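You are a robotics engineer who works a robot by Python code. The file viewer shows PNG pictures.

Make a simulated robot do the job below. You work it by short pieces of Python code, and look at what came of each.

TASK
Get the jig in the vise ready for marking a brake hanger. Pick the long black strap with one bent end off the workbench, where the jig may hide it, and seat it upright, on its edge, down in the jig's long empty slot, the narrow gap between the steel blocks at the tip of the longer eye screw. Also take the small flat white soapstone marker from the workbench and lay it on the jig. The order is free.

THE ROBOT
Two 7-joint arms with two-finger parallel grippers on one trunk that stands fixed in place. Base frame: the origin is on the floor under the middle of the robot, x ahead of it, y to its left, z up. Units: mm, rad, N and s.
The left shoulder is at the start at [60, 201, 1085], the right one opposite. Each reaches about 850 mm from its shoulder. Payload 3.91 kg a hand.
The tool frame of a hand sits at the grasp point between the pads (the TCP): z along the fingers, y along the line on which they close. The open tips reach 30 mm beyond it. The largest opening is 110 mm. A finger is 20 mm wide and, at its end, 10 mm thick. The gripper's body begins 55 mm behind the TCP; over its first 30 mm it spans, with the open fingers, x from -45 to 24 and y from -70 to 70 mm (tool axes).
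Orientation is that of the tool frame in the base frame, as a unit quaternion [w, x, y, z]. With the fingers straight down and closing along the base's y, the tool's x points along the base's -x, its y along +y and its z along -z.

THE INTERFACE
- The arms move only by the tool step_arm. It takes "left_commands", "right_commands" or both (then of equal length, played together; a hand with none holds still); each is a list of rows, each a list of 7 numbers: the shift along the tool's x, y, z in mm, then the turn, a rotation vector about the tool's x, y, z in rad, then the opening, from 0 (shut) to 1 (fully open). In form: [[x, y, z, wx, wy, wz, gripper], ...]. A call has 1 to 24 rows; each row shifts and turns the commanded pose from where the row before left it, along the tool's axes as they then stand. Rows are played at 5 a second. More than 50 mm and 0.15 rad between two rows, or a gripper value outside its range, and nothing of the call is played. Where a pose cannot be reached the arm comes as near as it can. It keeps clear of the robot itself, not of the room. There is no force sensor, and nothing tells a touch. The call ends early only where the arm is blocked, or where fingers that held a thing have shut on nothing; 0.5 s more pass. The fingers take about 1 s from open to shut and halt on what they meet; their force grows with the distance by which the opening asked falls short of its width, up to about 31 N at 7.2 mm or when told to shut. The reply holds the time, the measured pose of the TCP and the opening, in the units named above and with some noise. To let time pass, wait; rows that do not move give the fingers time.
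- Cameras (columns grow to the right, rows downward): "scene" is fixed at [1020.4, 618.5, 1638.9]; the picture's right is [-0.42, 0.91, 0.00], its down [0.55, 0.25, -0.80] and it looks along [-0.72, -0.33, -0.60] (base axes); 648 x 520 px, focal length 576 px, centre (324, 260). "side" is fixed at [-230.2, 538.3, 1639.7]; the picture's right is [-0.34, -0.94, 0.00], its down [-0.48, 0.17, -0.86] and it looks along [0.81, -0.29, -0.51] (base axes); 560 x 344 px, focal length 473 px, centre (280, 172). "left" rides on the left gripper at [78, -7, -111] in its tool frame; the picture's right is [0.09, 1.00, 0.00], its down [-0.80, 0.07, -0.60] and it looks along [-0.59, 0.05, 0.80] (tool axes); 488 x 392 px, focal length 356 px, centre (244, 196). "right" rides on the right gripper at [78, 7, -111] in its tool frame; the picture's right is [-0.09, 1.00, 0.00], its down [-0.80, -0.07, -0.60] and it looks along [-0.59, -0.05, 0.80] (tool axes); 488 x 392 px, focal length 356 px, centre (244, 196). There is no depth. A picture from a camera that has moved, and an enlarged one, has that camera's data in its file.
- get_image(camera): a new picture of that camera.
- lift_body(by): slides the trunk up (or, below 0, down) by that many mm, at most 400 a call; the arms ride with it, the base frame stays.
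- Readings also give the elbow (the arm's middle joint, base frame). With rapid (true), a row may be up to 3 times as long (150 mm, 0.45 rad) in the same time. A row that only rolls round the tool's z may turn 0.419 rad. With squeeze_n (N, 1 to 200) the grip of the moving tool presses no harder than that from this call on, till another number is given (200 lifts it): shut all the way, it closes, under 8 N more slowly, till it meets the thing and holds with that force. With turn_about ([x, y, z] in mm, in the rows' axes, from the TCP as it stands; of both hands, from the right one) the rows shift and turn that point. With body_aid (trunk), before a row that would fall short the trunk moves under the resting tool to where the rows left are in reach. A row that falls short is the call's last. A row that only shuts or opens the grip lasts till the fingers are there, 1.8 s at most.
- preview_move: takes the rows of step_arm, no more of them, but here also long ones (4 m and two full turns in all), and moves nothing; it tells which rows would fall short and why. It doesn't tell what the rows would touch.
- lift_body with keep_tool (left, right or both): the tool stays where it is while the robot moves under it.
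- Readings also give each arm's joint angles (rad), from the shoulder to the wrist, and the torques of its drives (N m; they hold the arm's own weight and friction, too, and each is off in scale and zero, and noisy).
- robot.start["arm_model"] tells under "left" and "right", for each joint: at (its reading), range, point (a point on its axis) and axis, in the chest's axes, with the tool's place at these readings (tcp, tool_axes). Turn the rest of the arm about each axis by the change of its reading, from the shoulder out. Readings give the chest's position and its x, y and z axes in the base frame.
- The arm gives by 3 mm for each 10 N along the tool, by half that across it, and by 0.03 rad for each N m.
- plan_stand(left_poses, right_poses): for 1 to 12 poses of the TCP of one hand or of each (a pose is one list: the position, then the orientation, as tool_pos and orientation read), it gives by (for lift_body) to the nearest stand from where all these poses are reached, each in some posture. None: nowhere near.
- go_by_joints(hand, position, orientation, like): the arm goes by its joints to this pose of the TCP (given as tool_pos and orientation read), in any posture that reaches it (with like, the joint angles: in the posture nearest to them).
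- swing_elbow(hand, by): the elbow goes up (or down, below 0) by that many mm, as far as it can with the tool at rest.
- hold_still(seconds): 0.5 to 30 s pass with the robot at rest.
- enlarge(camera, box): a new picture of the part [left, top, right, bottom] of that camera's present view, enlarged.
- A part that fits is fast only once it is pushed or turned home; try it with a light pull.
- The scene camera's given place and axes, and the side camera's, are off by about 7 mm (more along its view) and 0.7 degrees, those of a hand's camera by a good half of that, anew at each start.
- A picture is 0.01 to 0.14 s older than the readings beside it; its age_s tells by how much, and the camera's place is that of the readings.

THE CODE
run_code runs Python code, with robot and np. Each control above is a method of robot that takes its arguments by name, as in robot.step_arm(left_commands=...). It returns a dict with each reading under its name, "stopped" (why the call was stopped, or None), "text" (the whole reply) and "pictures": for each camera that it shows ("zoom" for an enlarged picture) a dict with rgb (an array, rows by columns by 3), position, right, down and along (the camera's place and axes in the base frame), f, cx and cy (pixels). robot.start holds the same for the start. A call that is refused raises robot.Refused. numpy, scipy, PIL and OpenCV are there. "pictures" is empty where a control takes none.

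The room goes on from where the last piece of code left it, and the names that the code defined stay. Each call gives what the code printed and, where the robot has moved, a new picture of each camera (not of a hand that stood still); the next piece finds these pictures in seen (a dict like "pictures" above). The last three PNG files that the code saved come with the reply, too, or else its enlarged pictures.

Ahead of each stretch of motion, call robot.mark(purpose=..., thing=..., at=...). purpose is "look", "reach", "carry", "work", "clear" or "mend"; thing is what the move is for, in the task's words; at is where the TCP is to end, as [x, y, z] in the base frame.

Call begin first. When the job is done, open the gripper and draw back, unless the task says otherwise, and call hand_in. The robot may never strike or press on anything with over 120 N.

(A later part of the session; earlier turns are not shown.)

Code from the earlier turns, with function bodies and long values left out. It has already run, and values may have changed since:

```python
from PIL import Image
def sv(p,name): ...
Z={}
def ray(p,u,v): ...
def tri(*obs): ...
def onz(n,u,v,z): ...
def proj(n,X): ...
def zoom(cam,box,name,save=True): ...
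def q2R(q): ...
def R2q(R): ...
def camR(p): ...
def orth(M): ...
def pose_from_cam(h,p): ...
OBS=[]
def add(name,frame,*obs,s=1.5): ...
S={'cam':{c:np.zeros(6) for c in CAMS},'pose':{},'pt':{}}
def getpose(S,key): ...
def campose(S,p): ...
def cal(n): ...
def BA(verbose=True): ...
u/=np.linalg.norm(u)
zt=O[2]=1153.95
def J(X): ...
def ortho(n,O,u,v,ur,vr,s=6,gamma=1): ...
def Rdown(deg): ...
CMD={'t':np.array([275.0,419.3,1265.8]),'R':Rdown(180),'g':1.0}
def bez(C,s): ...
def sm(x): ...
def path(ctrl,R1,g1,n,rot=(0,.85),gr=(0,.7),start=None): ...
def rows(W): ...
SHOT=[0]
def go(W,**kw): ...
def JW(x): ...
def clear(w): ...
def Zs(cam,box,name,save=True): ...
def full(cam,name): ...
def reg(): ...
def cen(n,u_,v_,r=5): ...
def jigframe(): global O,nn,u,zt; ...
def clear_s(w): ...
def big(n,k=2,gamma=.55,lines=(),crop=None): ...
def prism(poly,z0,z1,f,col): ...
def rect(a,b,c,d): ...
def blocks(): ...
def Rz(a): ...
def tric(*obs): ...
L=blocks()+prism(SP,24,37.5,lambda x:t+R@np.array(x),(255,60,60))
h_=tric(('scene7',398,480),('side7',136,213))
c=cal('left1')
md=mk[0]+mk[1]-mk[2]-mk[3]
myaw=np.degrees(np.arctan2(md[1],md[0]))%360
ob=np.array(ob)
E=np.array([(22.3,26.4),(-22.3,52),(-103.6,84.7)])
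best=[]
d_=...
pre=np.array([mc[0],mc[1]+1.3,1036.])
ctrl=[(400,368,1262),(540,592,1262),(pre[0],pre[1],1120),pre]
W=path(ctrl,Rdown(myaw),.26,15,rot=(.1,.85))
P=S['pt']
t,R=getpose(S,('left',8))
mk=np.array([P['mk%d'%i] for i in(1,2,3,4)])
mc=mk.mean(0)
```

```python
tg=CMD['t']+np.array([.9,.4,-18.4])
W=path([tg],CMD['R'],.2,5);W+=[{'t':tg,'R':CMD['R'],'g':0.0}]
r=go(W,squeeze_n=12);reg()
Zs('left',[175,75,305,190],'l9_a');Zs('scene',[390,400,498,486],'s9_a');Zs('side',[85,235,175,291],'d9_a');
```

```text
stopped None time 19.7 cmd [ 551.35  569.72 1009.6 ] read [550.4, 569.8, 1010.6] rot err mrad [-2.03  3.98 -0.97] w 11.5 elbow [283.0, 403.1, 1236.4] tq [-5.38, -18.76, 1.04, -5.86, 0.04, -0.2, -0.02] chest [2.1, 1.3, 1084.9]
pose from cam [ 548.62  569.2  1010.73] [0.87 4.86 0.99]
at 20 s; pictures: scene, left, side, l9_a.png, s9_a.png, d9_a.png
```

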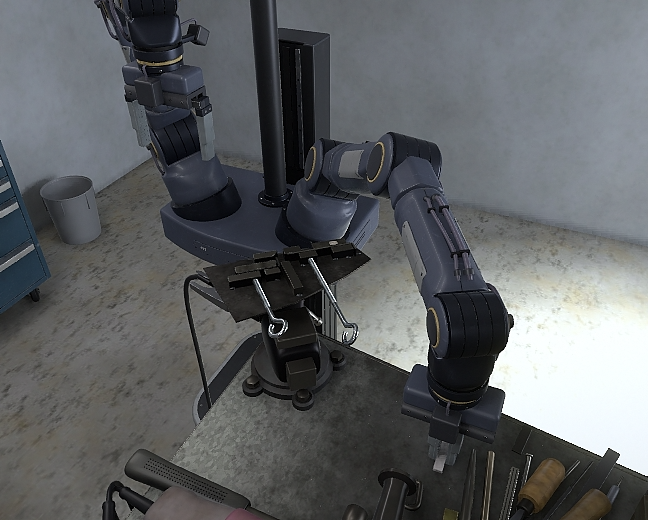

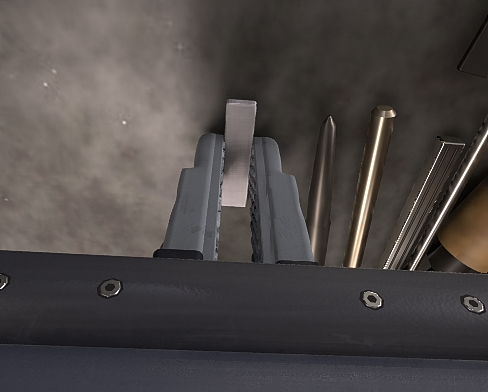

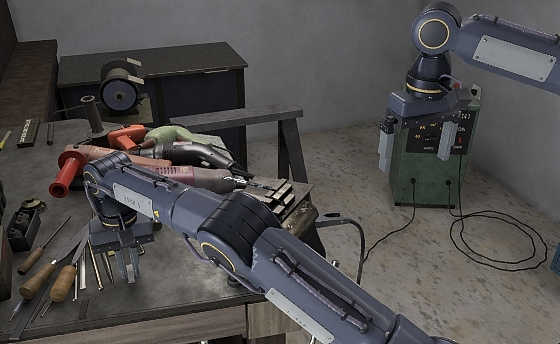

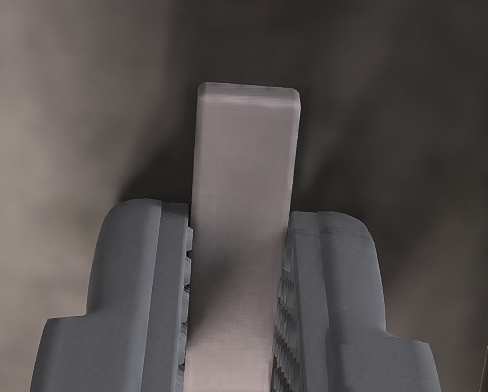

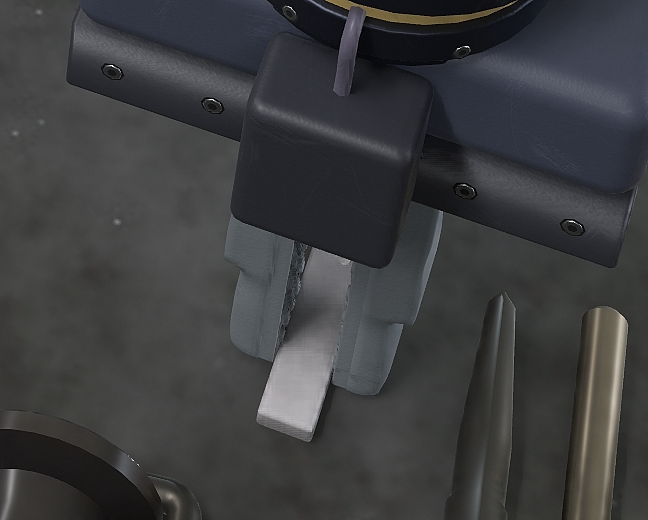

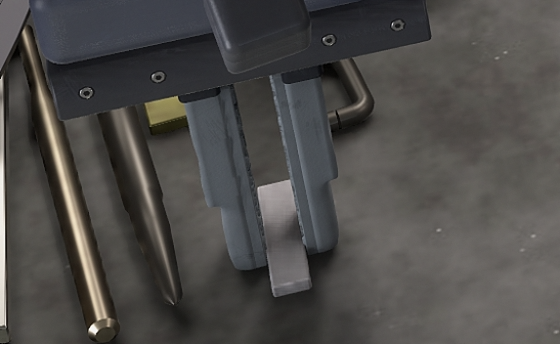

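```python
yaw=np.degrees(np.arctan2(u[1],u[0]))
pl=JW([-27.5,40.3,-14+30.5]);hov=pl+[0,0,18]-np.array([-.8,-.5,.8])
ctrl=[(550,572,1130),(520,560,1275),(hov[0]+2,hov[1]+3,1270),hov]
W=path(ctrl,Rdown(yaw+25),0.0,16,rot=(.1,.85))
for w,r_ in zip(W,rows(W)): print(w['t'],clear(w),np.linalg.norm(r_[:3]).round(1))
if np.min([clear(w) for w in W[:-3]])>30:
    robot.mark(purpose='carry',thing='white soapstone marker',at=[float(x) for x in pl])
    r=go(W);reg()
    Zs('left',[120,50,360,260],'l10_a');Zs('scene',[280,212,388,298],'s10_a');Zs('side',[205,190,295,246],'d10_a');
```

```text
[ 551.28  569.8  1014.22] [124.03  49.02  98.44  73.15  88.51] 4.6
[ 550.92  569.91 1027.26] [117.4   45.93  96.16  73.26  88.76] 13.1
[ 549.85  569.64 1047.51] [108.91  44.99  94.99  73.1   89.34] 20.3
[ 547.51  568.18 1073.67] [100.76  43.4   93.4   76.93  91.81] 26.3
[ 543.21  564.31 1104.24] [ 95.03  40.09  89.5   87.75 101.18] 31.1
[ 536.28  556.41 1137.32] [ 86.84  47.1   89.23 104.89 116.72] 34.7
[ 526.16  542.83 1170.31] [ 74.29  65.92  93.91 125.74 136.39] 37.1
[ 512.75  522.49 1199.82] [ 61.63  91.37 102.66 146.67 157.72] 38.3
[ 496.81  495.97 1222.29] [ 60.32 116.11 114.3  164.62 177.28] 38.2
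[ 479.88  465.75 1235.39] [ 68.75 131.09 126.74 176.82 186.38] 37.0
[ 463.72  435.29 1238.61] [ 71.16 135.53 131.22 181.86 181.88] 34.6
[ 449.88  408.14 1232.83] [ 51.26 130.49 131.78 180.96 173.88] 31.0
[ 439.77  387.72 1219.98] [ 36.03 119.46 121.03 171.03 161.03] 26.2
[ 434.31  376.53 1204.15] [ 20.2 105.2 105.2 155.2 145.2] 20.1
[ 432.61  373.09 1191.73] [  7.78  92.78  92.78 142.78 132.78] 13.0
[ 432.39  372.71 1187.13] [  3.18  88.18  88.18 138.18 128.18] 4.6
stopped stopped in row 7 (left hand): the held thing left the tool; the commanded pose is now the measured one time 21.4 cmd [ 432.39  372.71 1187.13] read [529.5, 549.4, 1151.2] rot err mrad [  0.     0.   280.21] w 0.3 elbow [278.4, 383.3, 1266.4] tq [-5.37, -17.46, 0.54, -5.85, 0.04, -0.07, 0.03] chest [1.7, 0.9, 1084.9]
pose from cam [ 529.84  548.4  1151.96] [  1.3    1.59 281.83]
at 21 s; pictures: scene, left, side, l10_a.png, s10_a.png, d10_a.png
```

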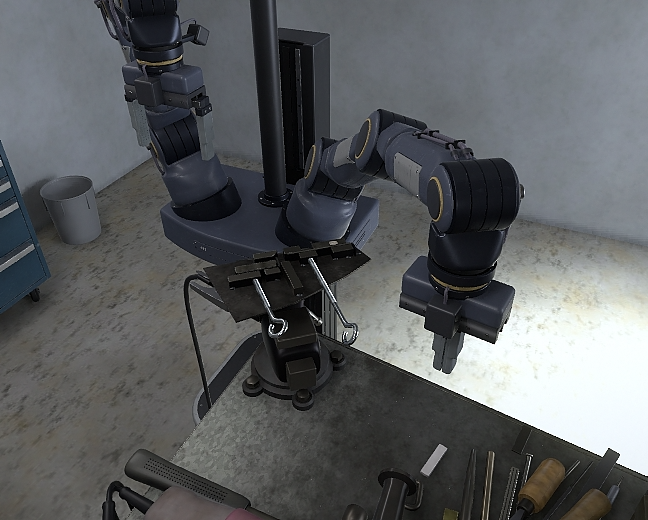

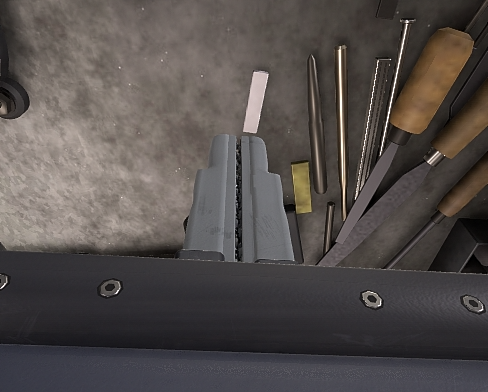

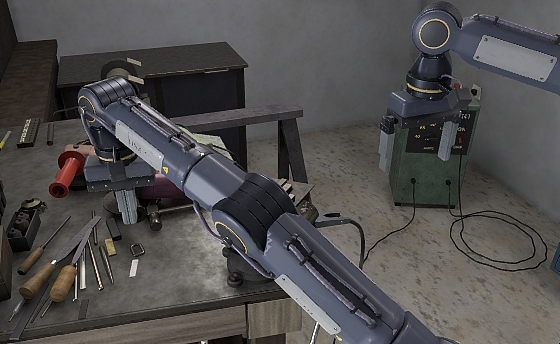

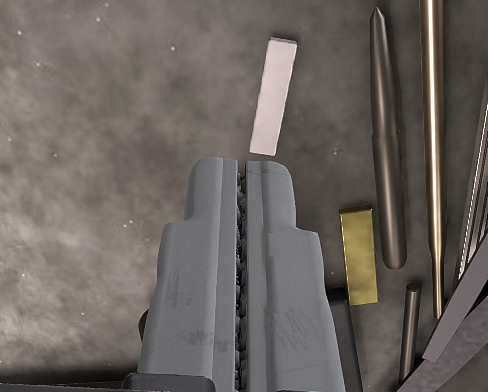

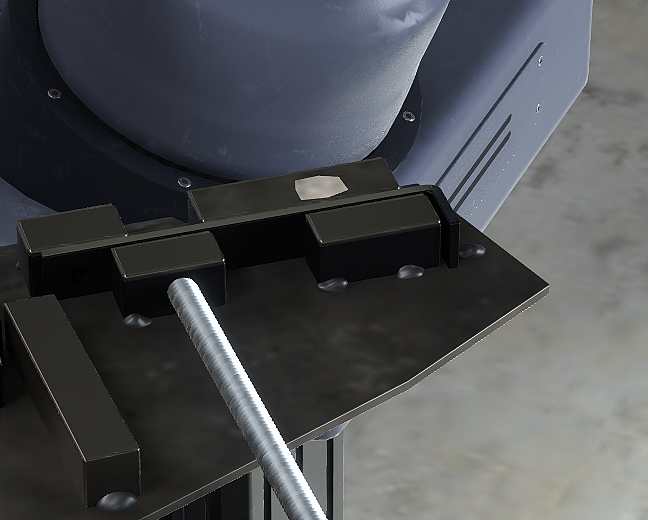

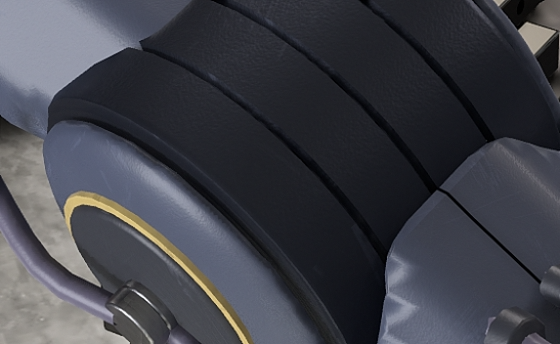

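```python
print(r['text'])
add('b1','left',('s9_a',113,72));add('b3','left',('s9_a',465,191));add('b4','left',('s9_a',573,228))
add('f1','left',('d9_a',397,25));add('f2','left',('d9_a',329,39));add('f3','left',('d9_a',158,77));add('f4','left',('d9_a',86,93))
add('spA','w',cen('left9',124,122,3),s=.6)
add('n1','w',('l9_a',197,93),('d9_a',312,281),s=2.5);add('n2','w',('l9_a',302,100),('d9_a',272,288),s=2.5)
add('n3','w',('s9_a',314,432),('d9_a',257,187),s=2);add('n4','w',('s9_a',257,414),('d9_a',293,180),s=2)
add('n3','w',('left9',246,207),s=.8);add('n4','w',('left9',222,205),s=.8)
Zs('scene',[380,415,488,501],'s10_b',False);Zs('side',[90,240,180,296],'d10_b',False);Zs('left',[210,60,305,140],'l10_b',False)
add('spA','w',cen('l10_a',172,48,4),s=1)
BA(False);P=S['pt'];t,R=getpose(S,('left',9))
for i in '1234': print(P['n'+i],R.T@(P['n'+i]-t))
Image.fromarray(np.hstack([big('s9_a',3,.6,crop=(210,250,430,460)),big('d9_a',3,.6,crop=(180,110,380,320))])).save('v0.png')
sv(Z['s10_b'],'v1.png')
Image.fromarray(np.hstack([big('l10_b',1,1),np.pad(big('d10_b',1,1),((0,48),(0,0),(0,0)))])).save('v2.png')
```

```text
time: 21.4
left_tool_pos: [529.5, 549.4, 1151.2]
left_orientation: [0.0, 0.068, 0.998, 0.0]
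left_width: 0.3
left_joint angles: [0.464, 0.812, 0.03, 0.284, -0.353, 1.869, -0.717]
left_joint torques: [-5.37, -17.46, 0.54, -5.85, 0.04, -0.07, 0.03]
left_elbow: [278.4, 383.3, 1266.4]
right_tool_pos: [371.3, 62.9, 1266.1]
right_orientation: [-0.001, 0.001, 1.0, -0.002]
right_width: 109.8
right_joint angles: [-0.948, 0.559, -0.108, 1.059, -0.176, 1.789, 0.833]
right_joint torques: [-2.98, -9.36, 0.31, -7.74, 0.17, 0.06, 0.03]
right_elbow: [165.7, -162.4, 1405.1]
left joints allow a turn about the tool's z of: [2.269, -3.665]
trunk travel left (down, up): [-529.0, 61.0]
chest position: [1.7, 0.9, 1084.9]
chest axes: [[1.0, 0.0, -0.0016], [0.0, 1.0, -0.001], [0.0016, 0.001, 1.0]]
stopped in row 7 (left hand): the held thing left the tool; the commanded pose is now the measured one
cost 57.49872540550496 577 246
scene [ 4.13  2.17  0.52  6.61 -6.57  5.23] [1.77 1.78 0.9  2.07 2.11 1.02]
side [ 2.99 -4.43  2.07  1.95  2.63 -3.71] [1.1  1.42 0.99 1.68 1.27 1.09]
left [ 1.96 -2.41  1.89  3.86  7.24  8.75] [0.31 0.32 0.35 1.67 1.47 1.66]
right [-0.76  0.43  6.42  0.78  2.84 -1.18] [0.46 0.44 0.62 3.57 3.56 3.58]
('left', 0) [ 274.45  419.54 1265.66] [-1.55 -0.26 -0.14  0.42 -0.04  0.95]
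('left', 1) [ 527.22  520.22 1068.5 ] [ 0.12  0.02  0.7  -0.19 -0.1   0.69]
('left', 2) [ 532.58  506.14 1019.34] [-0.02 -0.36  0.64 -0.33  0.44  0.63]
('left', 3) [ 530.99  506.49 1018.43] [-0.71 -0.31  0.43  0.25  0.87 -0.14]
('left', 4) [ 392.24  352.73 1203.69] [-0.66 -0.67 -0.21  0.87  0.47  0.93]
('left', 5) [ 391.81  353.21 1194.93] [ 0.11  0.91  0.53  0.4   0.22 -0.52]
('left', 7) [ 393.18  351.75 1195.69] [-1.02  0.25  0.09  1.1  -0.78  0.57]
('left', 8) [ 549.22  567.82 1028.99] [-0.18 -0.68  1.19  0.3   0.67  0.35]
('left', 9) [ 549.62  568.98 1010.54] [-0.78 -0.82 -0.06  1.11  0.77  0.71]
('left', 10) [ 529.85  549.11 1151.62] [ 0.35 -0.29  0.42  0.73  0.66  0.85]
('right', 0) [ 371.62   63.85 1265.96] [-0.18  0.45  0.06  1.15 -0.42  0.4 ]
[524.64 562.29 982.9 ] [24.96 -6.25 27.76]
[523.59 574.39 984.76] [25.82  5.87 25.89]
[574.73 575.33 984.68] [-25.34   5.96  25.73]
[575.09 563.57 984.04] [-25.5   -5.81  26.38]
at 21 s; pictures: v0.png, v1.png, v2.png
```

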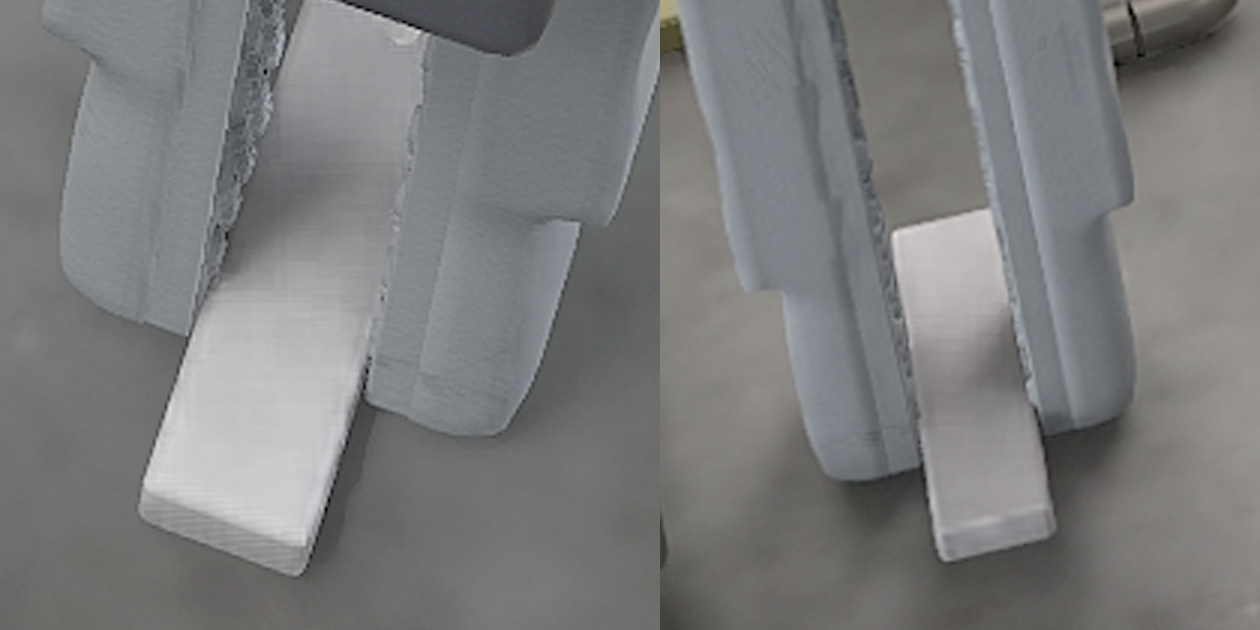

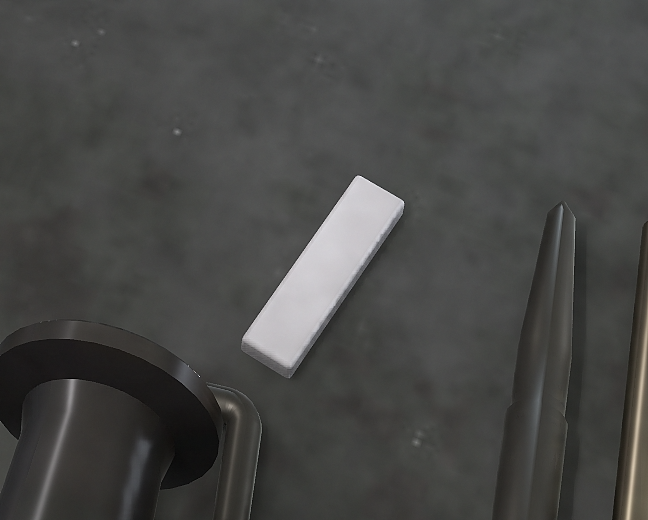

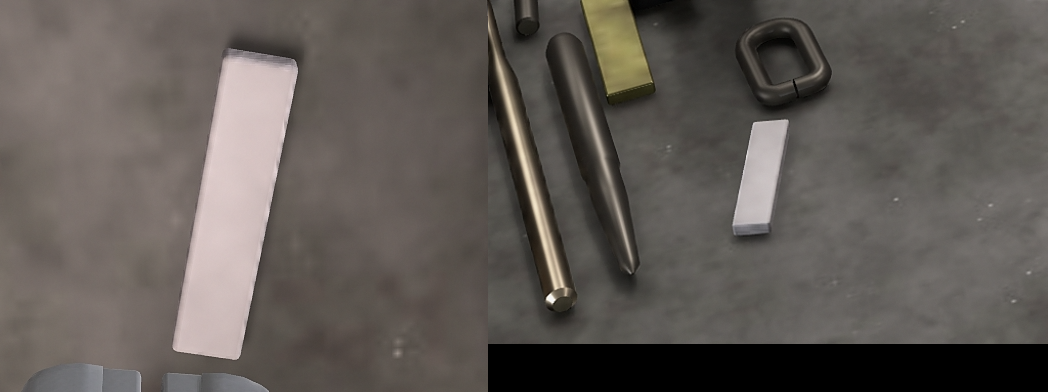

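```python
add('o1','w',('s10_b',358,175),('d10_b',283,223),('l10_b',223,56),s=2)
add('o2','w',('s10_b',404,201),('d10_b',245,225),('l10_b',298,67),s=2)
add('o3','w',('s10_b',290,369),('d10_b',266,122),('l10_b',240,360),s=2)
add('o4','w',('s10_b',242,340),('d10_b',300,120),('l10_b',172,351),s=2)
BA(False);P=S['pt'];t,R=getpose(S,('left',10))
mk=np.array([P['o%d'%i] for i in(1,2,3,4)]);mc=mk.mean(0);md=mk[0]+mk[1]-mk[2]-mk[3];myaw=np.degrees(np.arctan2(md[1],md[0]))%360;print(mk,mc,myaw)
c=cal('l8_a');print('width',np.linalg.norm(onz(c,200,190,984)-onz(c,288,196,984)))
CMD.update(t=t.copy(),R=R.copy(),g=0.0)
pre=np.array([mc[0]+.3,mc[1]+.3,1024.])
W=path([(mc[0],mc[1],1090),pre],Rdown(myaw),.24,9,gr=(0,.4));print(np.min([clear(w) for w in W],axis=0))
robot.mark(purpose='mend',thing='white soapstone marker',at=[float(mc[0]),float(mc[1]),1010.0])
r=go(W);reg()
Zs('left',[175,75,305,200],'l11_a');Zs('scene',[380,400,488,486],'s11_a');Zs('side',[90,235,180,291],'d11_a');
```

```text
cost 58.79353490480392 601 258
scene [ 4.28  2.29  0.61  6.75 -6.74  5.23] [1.75 1.77 0.89 2.07 2.09 1.02]
side [ 3.01 -4.41  2.05  1.96  2.61 -3.72] [1.09 1.42 0.98 1.68 1.26 1.09]
left [ 1.96 -2.42  1.89  3.79  7.22  8.82] [0.31 0.32 0.35 1.66 1.46 1.65]
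right [-0.76  0.42  6.41  0.75  2.83 -1.17] [0.46 0.44 0.62 3.57 3.56 3.58]
('left', 0) [ 274.45  419.53 1265.65] [-1.55 -0.27 -0.15  0.42  0.01  1.01]
('left', 1) [ 527.21  520.21 1068.49] [ 0.11  0.01  0.69 -0.2  -0.08  0.7 ]
('left', 2) [ 532.57  506.13 1019.34] [-0.03 -0.37  0.64 -0.33  0.43  0.63]
('left', 3) [ 530.99  506.49 1018.43] [-0.71 -0.31  0.43  0.25  0.87 -0.14]
('left', 4) [ 392.24  352.73 1203.69] [-0.66 -0.67 -0.21  0.87  0.47  0.93]
('left', 5) [ 391.81  353.21 1194.93] [ 0.11  0.91  0.53  0.4   0.22 -0.52]
('left', 7) [ 393.18  351.75 1195.69] [-1.02  0.25  0.09  1.1  -0.78  0.57]
('left', 8) [ 549.2   567.81 1028.99] [-0.2  -0.69  1.19  0.28  0.66  0.36]
('left', 9) [ 549.61  568.97 1010.54] [-0.79 -0.83 -0.06  1.1   0.76  0.71]
('left', 10) [ 529.89  549.14 1151.63] [ 0.39 -0.26  0.43  0.77  0.6   0.76]
('right', 0) [ 371.62   63.84 1265.96] [-0.18  0.44  0.06  1.14 -0.42  0.41]
[[535.81 560.58 984.36]
 [538.16 572.03 984.69]
 [587.99 561.28 984.49]
 [585.59 549.9  984.35]] [561.89 560.95 984.47] 167.8634237014394
width 12.172581605745764
[73.4  31.12 80.8  64.86 85.89]
stopped None time 23.6 cmd [ 562.19  561.25 1024.  ] read [563.6, 561.3, 1023.9] rot err mrad [ 0.   -0.   -0.65] w 26.2 elbow [293.7, 401.1, 1224.7] tq [-5.56, -19.67, 1.04, -6.08, 0.1, -0.19, 0.0] chest [2.1, 1.4, 1084.9]
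pose from cam [ 563.28  562.99 1025.17] [-2.39  0.65  2.73]
at 24 s; pictures: scene, left, side, l11_a.png, s11_a.png, d11_a.png
```

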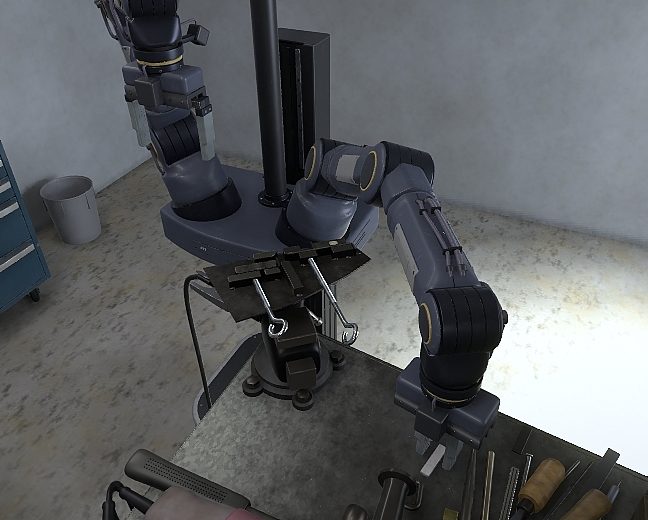

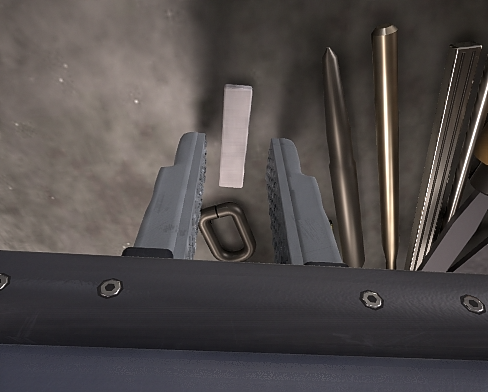

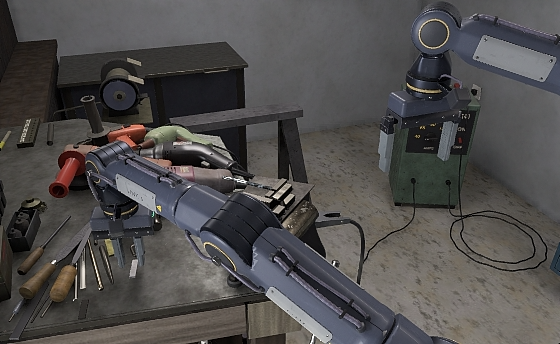

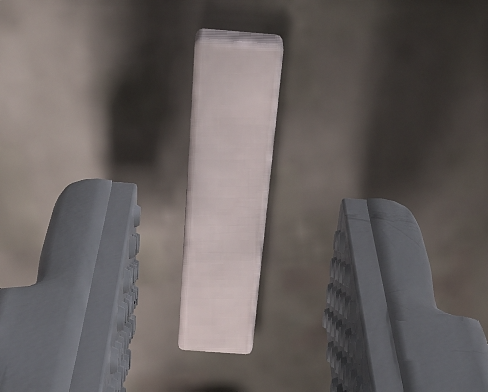

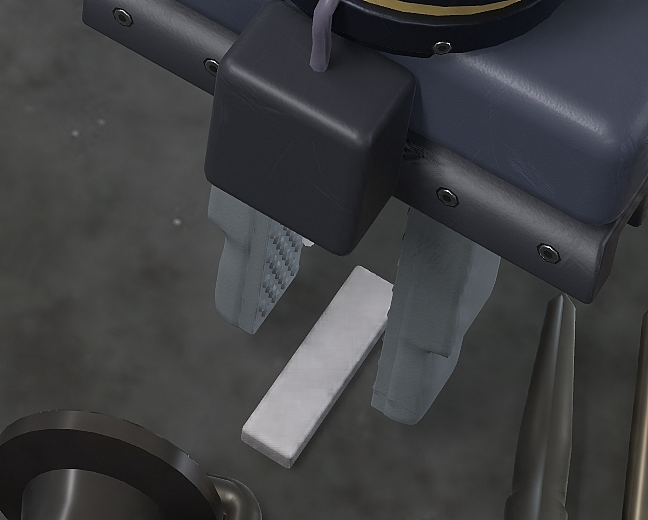

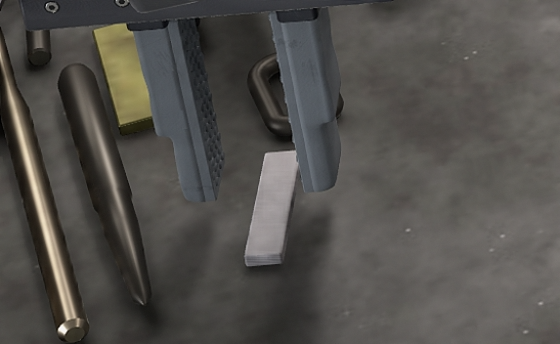

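```python
add('o1','w',('l11_a',195,39),s=3);add('o2','w',('l11_a',284,46),s=3);add('o3','w',('l11_a',251,355),s=3);add('o4','w',('l11_a',177,350),s=3)
add('b1','left',('s11_a',123,17));add('b3','left',('s11_a',448,197));add('b4','left',('s11_a',549,254));add('f4','left',('d11_a',52,7))
add('spA','w',cen('left11',137,101,3),s=.6)
BA(False);P=S['pt'];t,R=getpose(S,('left',11))
mk=np.array([P['o%d'%i] for i in(1,2,3,4)]);mc=mk.mean(0);print((mk-t)@R)
tg=CMD['t']+np.array([mc[0]-t[0],mc[1]-t[1]-.3,980.1+30-.6-t[2]])
W=path([tg],CMD['R'],.17,5);W+=[{'t':tg,'R':CMD['R'],'g':0.0}]
r=go(W,squeeze_n=5);reg()
Zs('left',[190,85,290,165],'l12_a');Zs('scene',[380,400,488,486],'s12_a');Zs('side',[90,235,180,291],'d12_a');
```

```text
cost 63.260621460189896 631 264
scene [ 4.13  2.19  0.62  6.63 -6.58  5.33] [1.73 1.72 0.86 2.01 2.07 1.  ]
side [ 2.97 -4.38  2.13  1.99  2.66 -3.71] [1.08 1.4  0.97 1.65 1.25 1.07]
left [ 1.97 -2.42  1.9   3.77  7.15  8.82] [0.3  0.31 0.34 1.63 1.44 1.63]
right [-0.75  0.42  6.42  0.75  2.79 -1.18] [0.46 0.44 0.62 3.57 3.55 3.58]
('left', 0) [ 274.47  419.52 1265.63] [-1.53 -0.28 -0.17  0.45  0.    0.99]
('left', 1) [ 527.23  520.18 1068.51] [ 0.13 -0.02  0.71 -0.16 -0.13  0.7 ]
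('left', 2) [ 532.58  506.1  1019.35] [-0.02 -0.4   0.65 -0.31  0.38  0.62]
('left', 3) [ 530.99  506.49 1018.43] [-0.71 -0.31  0.43  0.25  0.87 -0.14]
('left', 4) [ 392.24  352.73 1203.69] [-0.66 -0.67 -0.21  0.87  0.47  0.93]
('left', 5) [ 391.81  353.2  1194.93] [ 0.11  0.9   0.53  0.4   0.22 -0.52]
('left', 7) [ 393.18  351.75 1195.69] [-1.02  0.25  0.09  1.1  -0.78  0.57]
('left', 8) [ 549.23  567.76 1028.98] [-0.17 -0.74  1.18  0.38  0.64  0.38]
('left', 9) [ 549.63  568.92 1010.53] [-0.77 -0.88 -0.07  1.19  0.75  0.74]
('left', 10) [ 529.93  549.14 1151.68] [ 0.43 -0.26  0.48  0.78  0.55  0.69]
('left', 11) [ 563.35  562.39 1024.49] [-0.25  1.09  0.59 -1.56  0.51  1.73]
('right', 0) [ 371.61   63.85 1265.96] [-0.19  0.45  0.06  1.16 -0.42  0.42]
[[ 26.48  -7.46  40.13]
 [ 26.58   4.3   39.78]
 [-24.41   4.14  39.93]
 [-24.44  -7.56  40.1 ]]
stopped None time 25.7 cmd [ 560.79  559.5  1009.01] read [561.7, 560.7, 1011.0] rot err mrad [-0.21 -1.99  1.34] w 11.5 elbow [289.5, 400.0, 1230.1] tq [-6.01, -17.51, 1.01, -4.83, 0.23, -0.03, 0.03] chest [1.9, 1.3, 1085.0]
pose from cam [ 560.7   560.12 1010.47] [1.49 1.53 3.98]
at 26 s; pictures: scene, left, side, l12_a.png, s12_a.png, d12_a.png
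```

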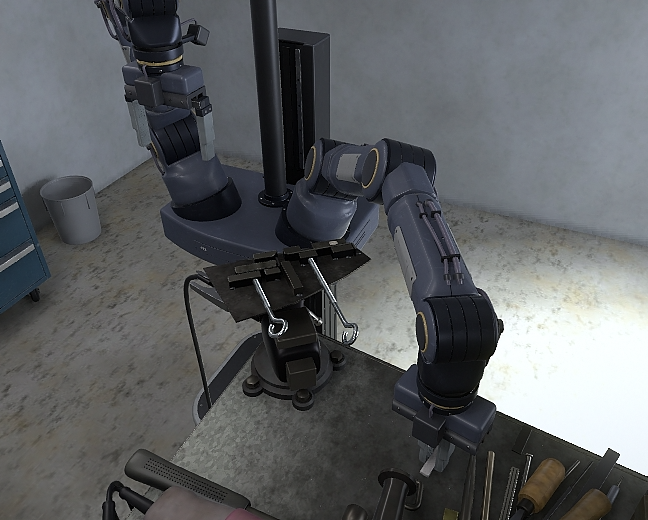

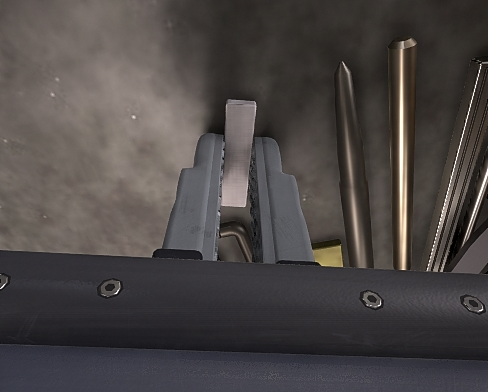

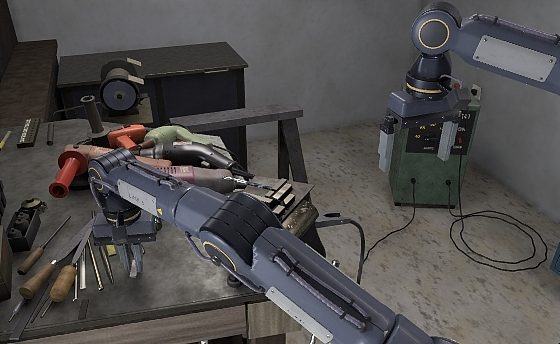

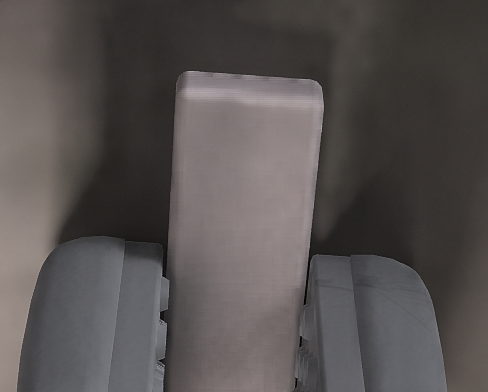

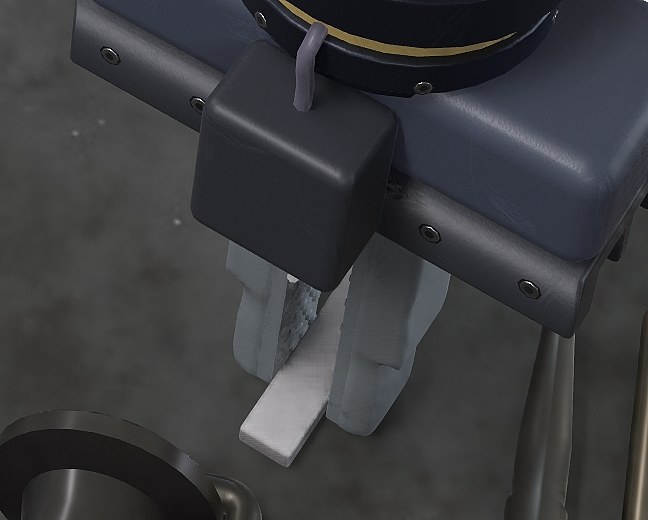

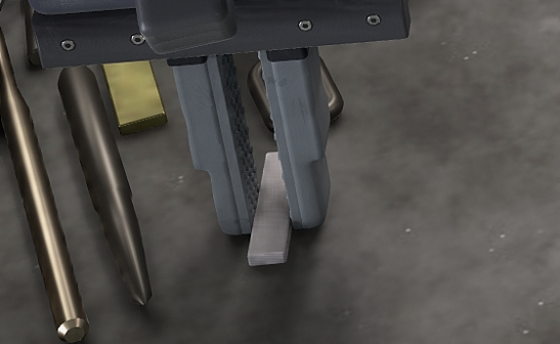

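```python
robot.mark(purpose='carry',thing='white soapstone marker',at=[float(x) for x in pl])
r=go(path([CMD['t']+[0,0,13]],CMD['R'],0.0,7))
Zs('left',[190,85,290,165],'l13_a',False);Zs('scene',[380,400,488,486],'s13_a');Zs('side',[90,235,180,291],'d13_a')
Image.fromarray(np.hstack([big(n,1,.8) for n in('l12_a','l12_a')][:1]+[(255*(Z['l13_a']['rgb']/255.)**.8).astype('uint8')])).save('v0.png')
```

```text
stopped None time 27.5 cmd [ 560.79  559.5  1022.01] read [562.6, 559.3, 1022.1] rot err mrad [ 0.   -0.    1.34] w 11.3 elbow [292.2, 396.8, 1232.6] tq [-5.92, -19.52, 1.02, -5.78, 0.09, -0.11, 0.02] chest [2.1, 1.4, 1084.9]
at 28 s; pictures: scene, left, side, s13_a.png, d13_a.png, v0.png
```

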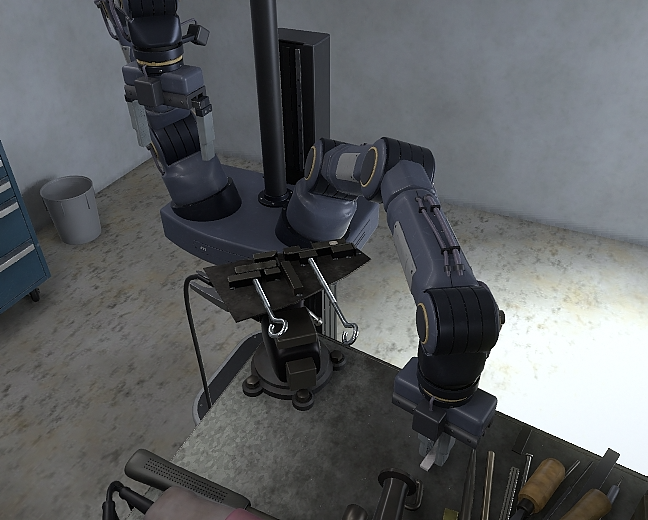

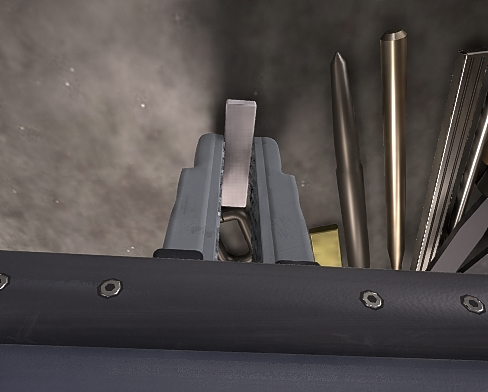

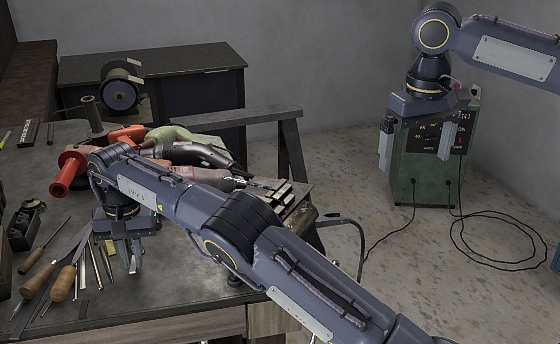

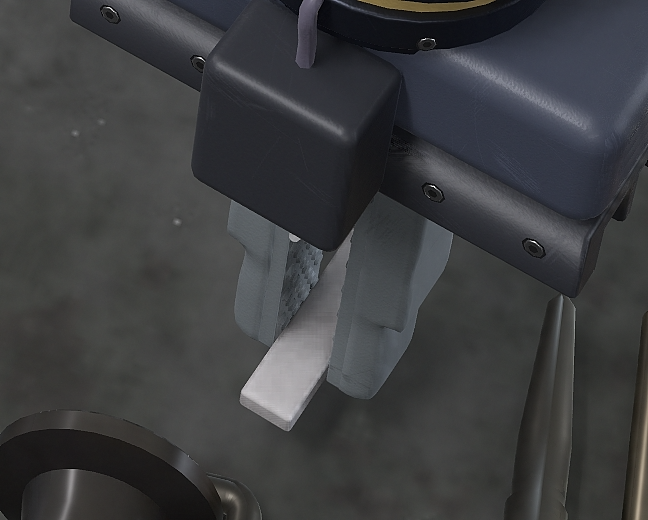

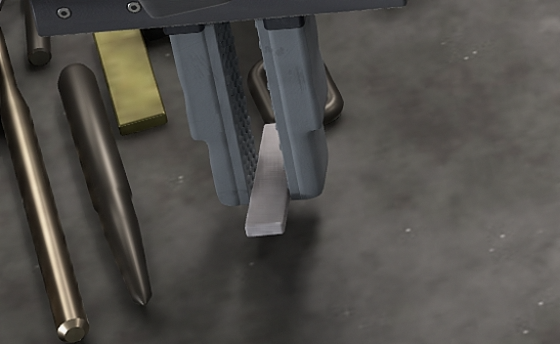

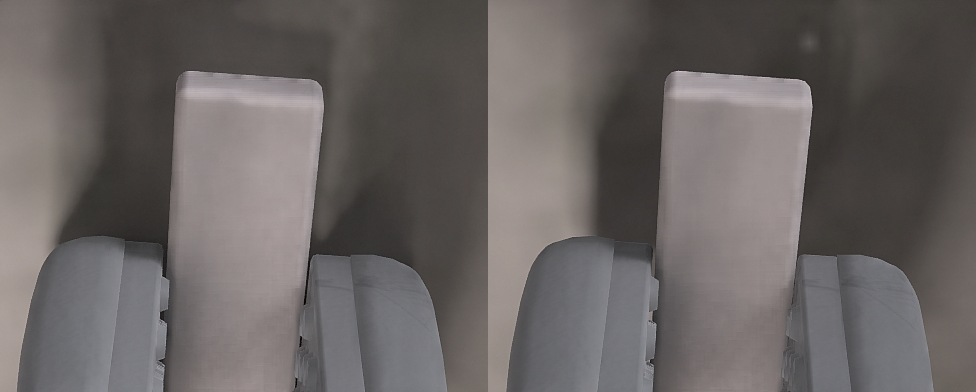

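```python
r=robot.hold_still(seconds=2);print(r['left_width'],r['stopped'],r['left_tool_pos'])
Zs('left',[190,85,290,165],'l14_a',False);Zs('scene',[380,400,488,486],'s14_a',False)
A,B=Z['l13_a']['rgb'].astype(int),Z['l14_a']['rgb'].astype(int)
Image.fromarray(np.hstack([B,np.clip(128+3*(B-A),0,255)]).astype('uint8')).save('v0.png')
A,B=Z['s13_a']['rgb'].astype(int)[200:480,180:480],Z['s14_a']['rgb'].astype(int)[200:480,180:480]
Image.fromarray(np.hstack([B,np.clip(128+3*(B-A),0,255)]).astype('uint8')).save('v1.png')
```

```text
11.3 None [562.5, 559.4, 1022.1]
at 30 s; pictures: scene, side, v0.png, v1.png
```

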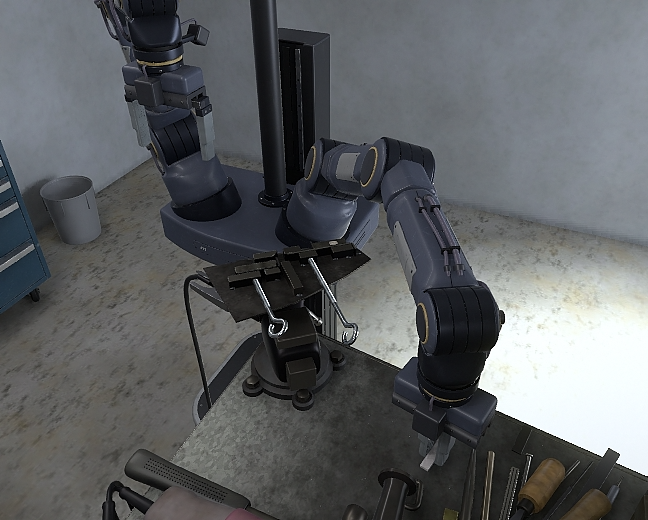

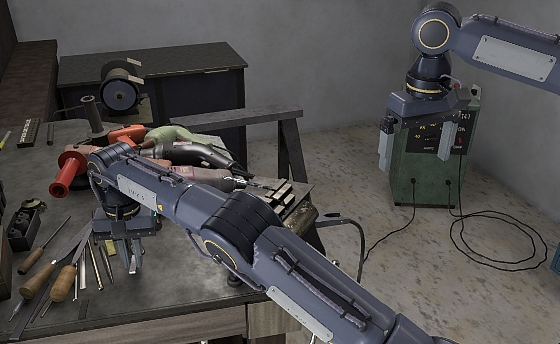

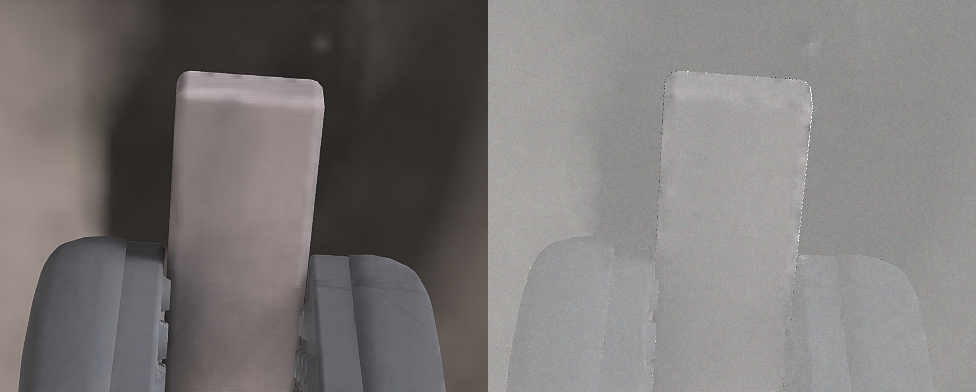

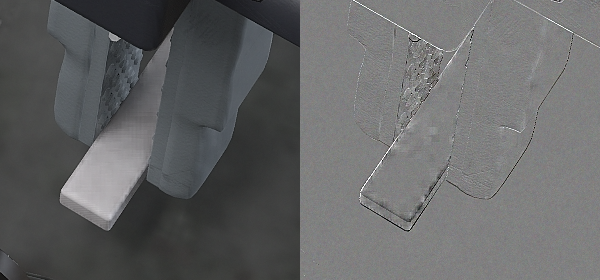

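```python
jigframe();pl=JW([-27.5,40.3,-14+30.2]);hov=pl+[0,0,18]-np.array([1.9,1.1,.1])
ctrl=[(555,556,1095),(470,535,1260),(hov[0]+2,hov[1]+3,1262),hov]
W=path(ctrl,Rdown(yaw+25),0.0,24,rot=(.1,.85))
print(np.array([clear(w).min() for w in W]).round(0))
pv=robot.preview_move(left_commands=rows(W))['text'];print(pv)
if np.min([clear(w) for w in W[:-6]])>27 and 'every row' in pv:
    r=go(W);reg()
    Zs('left',[120,50,360,260],'l15_a');Zs('scene',[280,212,388,298],'s15_a');Zs('side',[205,190,295,246],'d15_a');
```

```text
[ 383.11  366.4  1153.44] 131.144475261988
[36. 34. 33. 31. 28. 24. 20. 20. 30. 46. 58. 55. 56. 63. 70. 65. 53. 45. 37. 29. 19. 11.  5.  4.]
every row is in reach
at 30 s; pictures: scene, side
```

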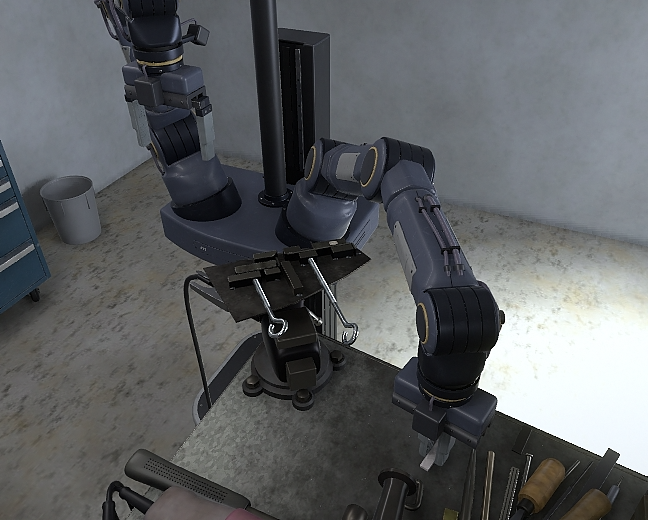

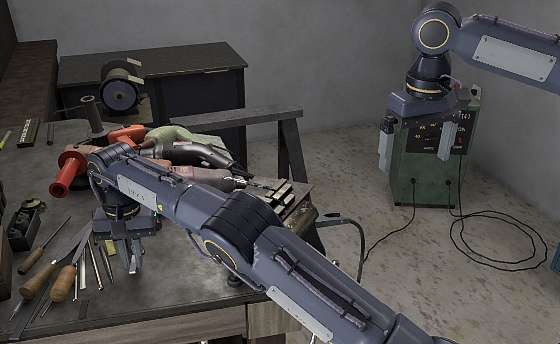

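```python
r=go(W);reg()
Zs('left',[120,50,360,260],'l15_a');Zs('scene',[280,212,388,298],'s15_a');Zs('side',[205,190,295,246],'d15_a');
```

```text
stopped None time 34.8 cmd [ 429.65  371.11 1187.54] read [430.2, 372.4, 1188.4] rot err mrad [-4.33 -1.13 -0.88] w 11.3 elbow [119.1, 327.9, 1393.9] tq [-2.99, -9.28, 2.21, -6.41, 0.14, -0.2, -0.05] chest [1.5, 0.9, 1084.9]
pose from cam [ 429.6   370.99 1189.33] [-5.27  0.06  1.51]
at 35 s; pictures: scene, left, side, l15_a.png, s15_a.png, d15_a.png
```

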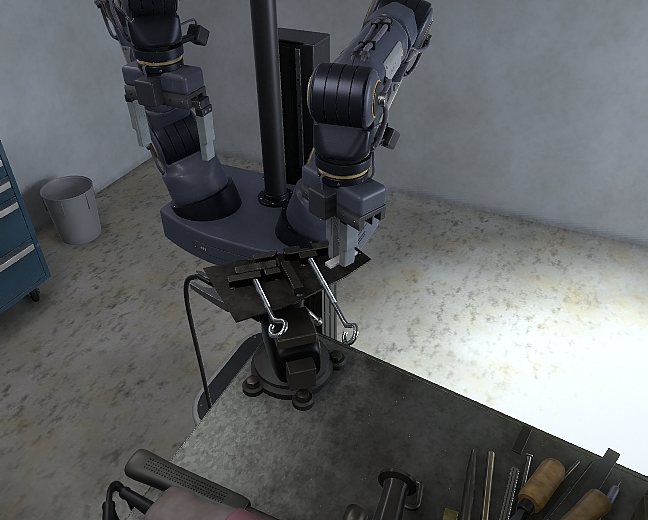

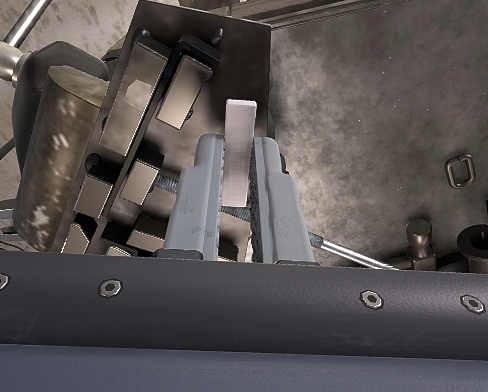

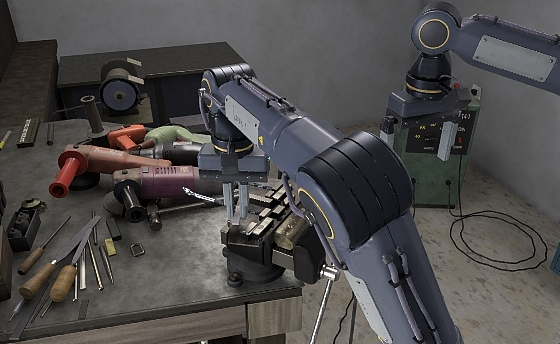

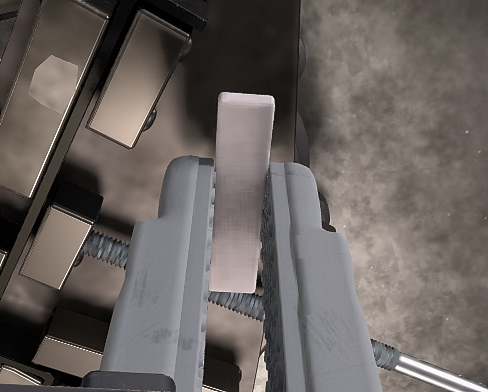

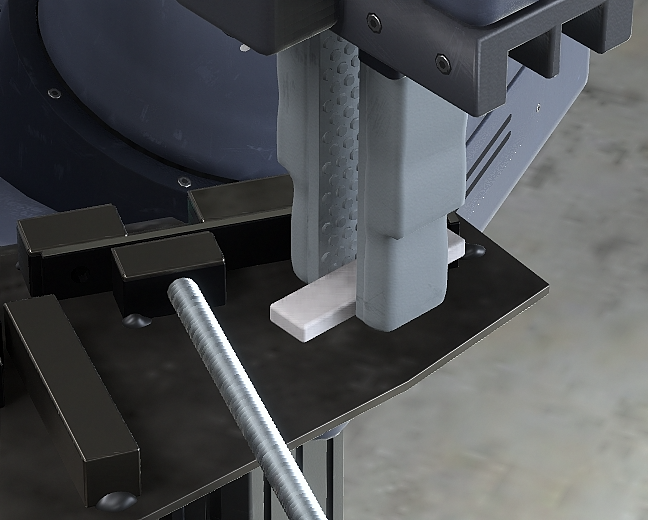

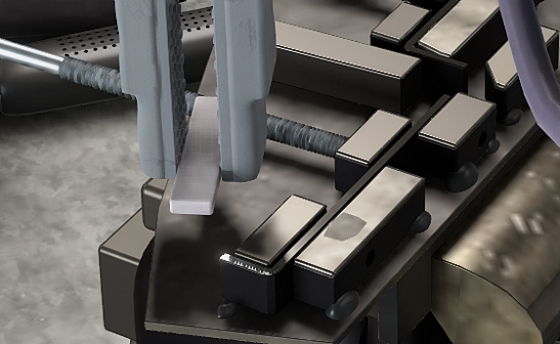

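```python
add('b3','left',('s15_a',375,22));add('b4','left',('s15_a',444,63))
add('B2 top (-y, slot side)','w',('l15_a',86,127));add('B2 top (-y, screw side)','w',('l15_a',132,149));add('B2 top (+y, slot side)','w',('l15_a',140,9));add('B2 top near-left(+y,screw side)','w',('l15_a',189,36))
add('plate c1','w',('left15',271,27),s=1)
BA(False);P=S['pt'];jigframe();t,R=getpose(S,('left',15));print('tool',J(t))
print(tric(('s15_a',270,304),('d15_a',219,97),('l15_a',208,290)),tric(('s15_a',304,328),('d15_a',196,96),('l15_a',255,293)),tric(('s15_a',466,240),('d15_a',169,200),('l15_a',275,102)))
for sx in(26,-25):
    for sy in(6,-6): print(J(t+R@np.array([sx,sy,30])))
d_=JW([-27.5,40.3,-14+30])-t;print(d_)
L=prism(rect(-25,26,-6,6),25.5,30,lambda x:t+d_+R@np.array(x),(255,60,60))+prism(rect(-10,10,-19,19),29.9,30,lambda x:t+d_+R@np.array(x),(60,255,60))
Image.fromarray(big('s10_a',1,lines=L)).save('v0.png');Image.fromarray(big('left7',2,.8,lines=L,crop=(170,30,400,260))).save('v1.png')
```

```text
Traceback (most recent call last):
  File "code40", line 4, in <module>
    BA(False);P=S['pt'];jigframe();t,R=getpose(S,('left',15));print('tool',J(t))
    ~~^^^^^^^
  File "code9", line 89, in BA
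    sol=least_squares(res,x0,loss='soft_l1',f_scale=2,max_nfev=40);S.update(un(sol.x))
  File "code9", line 70, in res
    k=(Z[n]['cam'],Z[n]['shot'] if Z[n]['cam'] in HE else 0)
       ~^^^
KeyError: 'left15'
at 35 s; pictures: none, as the robot has not moved
```

```python
OBS[:]=[(o[0],o[1],'left14')+o[3:] if o[2]=='left15' else o for o in OBS]
BA(False);P=S['pt'];jigframe();t,R=getpose(S,('left',SHOT[0]));print('tool',J(t))
print(tric(('s15_a',270,304),('d15_a',219,97),('l15_a',208,290)),tric(('s15_a',304,328),('d15_a',196,96),('l15_a',255,293)),tric(('s15_a',466,240),('d15_a',169,200),('l15_a',275,102)))
for sx in(26,-25):
    for sy in(6,-6): print(J(t+R@np.array([sx,sy,30])))
d_=JW([-27.5,40.3,-14+30])-t;print(d_)
L=prism(rect(-25,26,-6,6),25.5,30,lambda x:t+d_+R@np.array(x),(255,60,60))+prism(rect(-10,10,-19,19),29.9,30,lambda x:t+d_+R@np.array(x),(60,255,60))
Image.fromarray(big('s10_a',1,lines=L)).save('v0.png');Image.fromarray(big('left7',2,.8,lines=L,crop=(170,30,400,260))).save('v1.png')
```

```text
cost 70.30562962037654 669 276
scene [ 4.36  1.84  0.5   6.22 -6.9   5.46] [1.71 1.67 0.84 1.97 2.05 0.98]
side [ 2.8  -4.75  2.04  1.68  2.84 -3.76] [1.06 1.39 0.96 1.65 1.24 1.06]
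left [ 1.99 -2.38  1.82  3.98  7.1   8.81] [0.3  0.31 0.34 1.62 1.43 1.62]
right [-0.74  0.45  6.35  0.81  2.77 -1.19] [0.46 0.44 0.62 3.57 3.55 3.58]
('left', 0) [ 274.58  419.54 1265.7 ] [-1.42 -0.26 -0.1   0.41  0.1   1.  ]
('left', 1) [ 527.24  520.18 1068.55] [ 0.14 -0.02  0.75 -0.17 -0.21  0.73]
('left', 2) [ 532.59  506.1  1019.37] [-0.01 -0.4   0.67 -0.32  0.31  0.62]
('left', 3) [ 530.99  506.49 1018.43] [-0.71 -0.31  0.43  0.25  0.87 -0.14]
('left', 4) [ 392.37  352.7  1203.73] [-0.53 -0.7  -0.17  0.85  0.41  0.91]
('left', 5) [ 391.92  353.18 1194.97] [ 0.22  0.88  0.57  0.4   0.19 -0.55]
('left', 7) [ 393.18  351.75 1195.69] [-1.02  0.25  0.09  1.1  -0.78  0.57]
('left', 8) [ 549.24  567.78 1029.02] [-0.16 -0.72  1.22  0.39  0.59  0.41]
('left', 9) [ 549.64  568.94 1010.55] [-0.76 -0.86 -0.05  1.21  0.72  0.76]
('left', 10) [ 529.98  549.15 1151.7 ] [ 0.48 -0.25  0.5   0.78  0.49  0.69]
('left', 11) [ 563.36  562.4  1024.53] [-0.24  1.1   0.63 -1.55  0.46  1.77]
('left', 12) [ 561.2   560.41 1010.73] [-0.5  -0.29 -0.27  0.85  1.76  1.32]
('left', 14) [ 429.46  371.66 1188.44] [-0.74 -0.74  0.04 -0.47  0.95  1.11]
('right', 0) [ 371.65   63.85 1266.03] [-0.15  0.45  0.13  1.14 -0.44  0.42]
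[ 383.37  366.35 1153.5 ] 131.1008948989214
tool [-26.29  38.23  34.94]
(array([-51.03,  45.17,   9.8 ]), array([1.46, 3.18, 2.04])) (array([-47.02,  54.26,   9.13]), array([0.15, 0.07, 0.08])) (array([-0.93, 32.6 ,  9.04]), array([0.22, 0.22, 0.27]))
[-0.31 32.56  4.86]
[-5.4  21.69  4.91]
[-46.51  54.16   4.96]
[-51.59  43.29   5.01]
[  2.36   0.46 -18.94]
at 35 s; pictures: v0.png, v1.png
```

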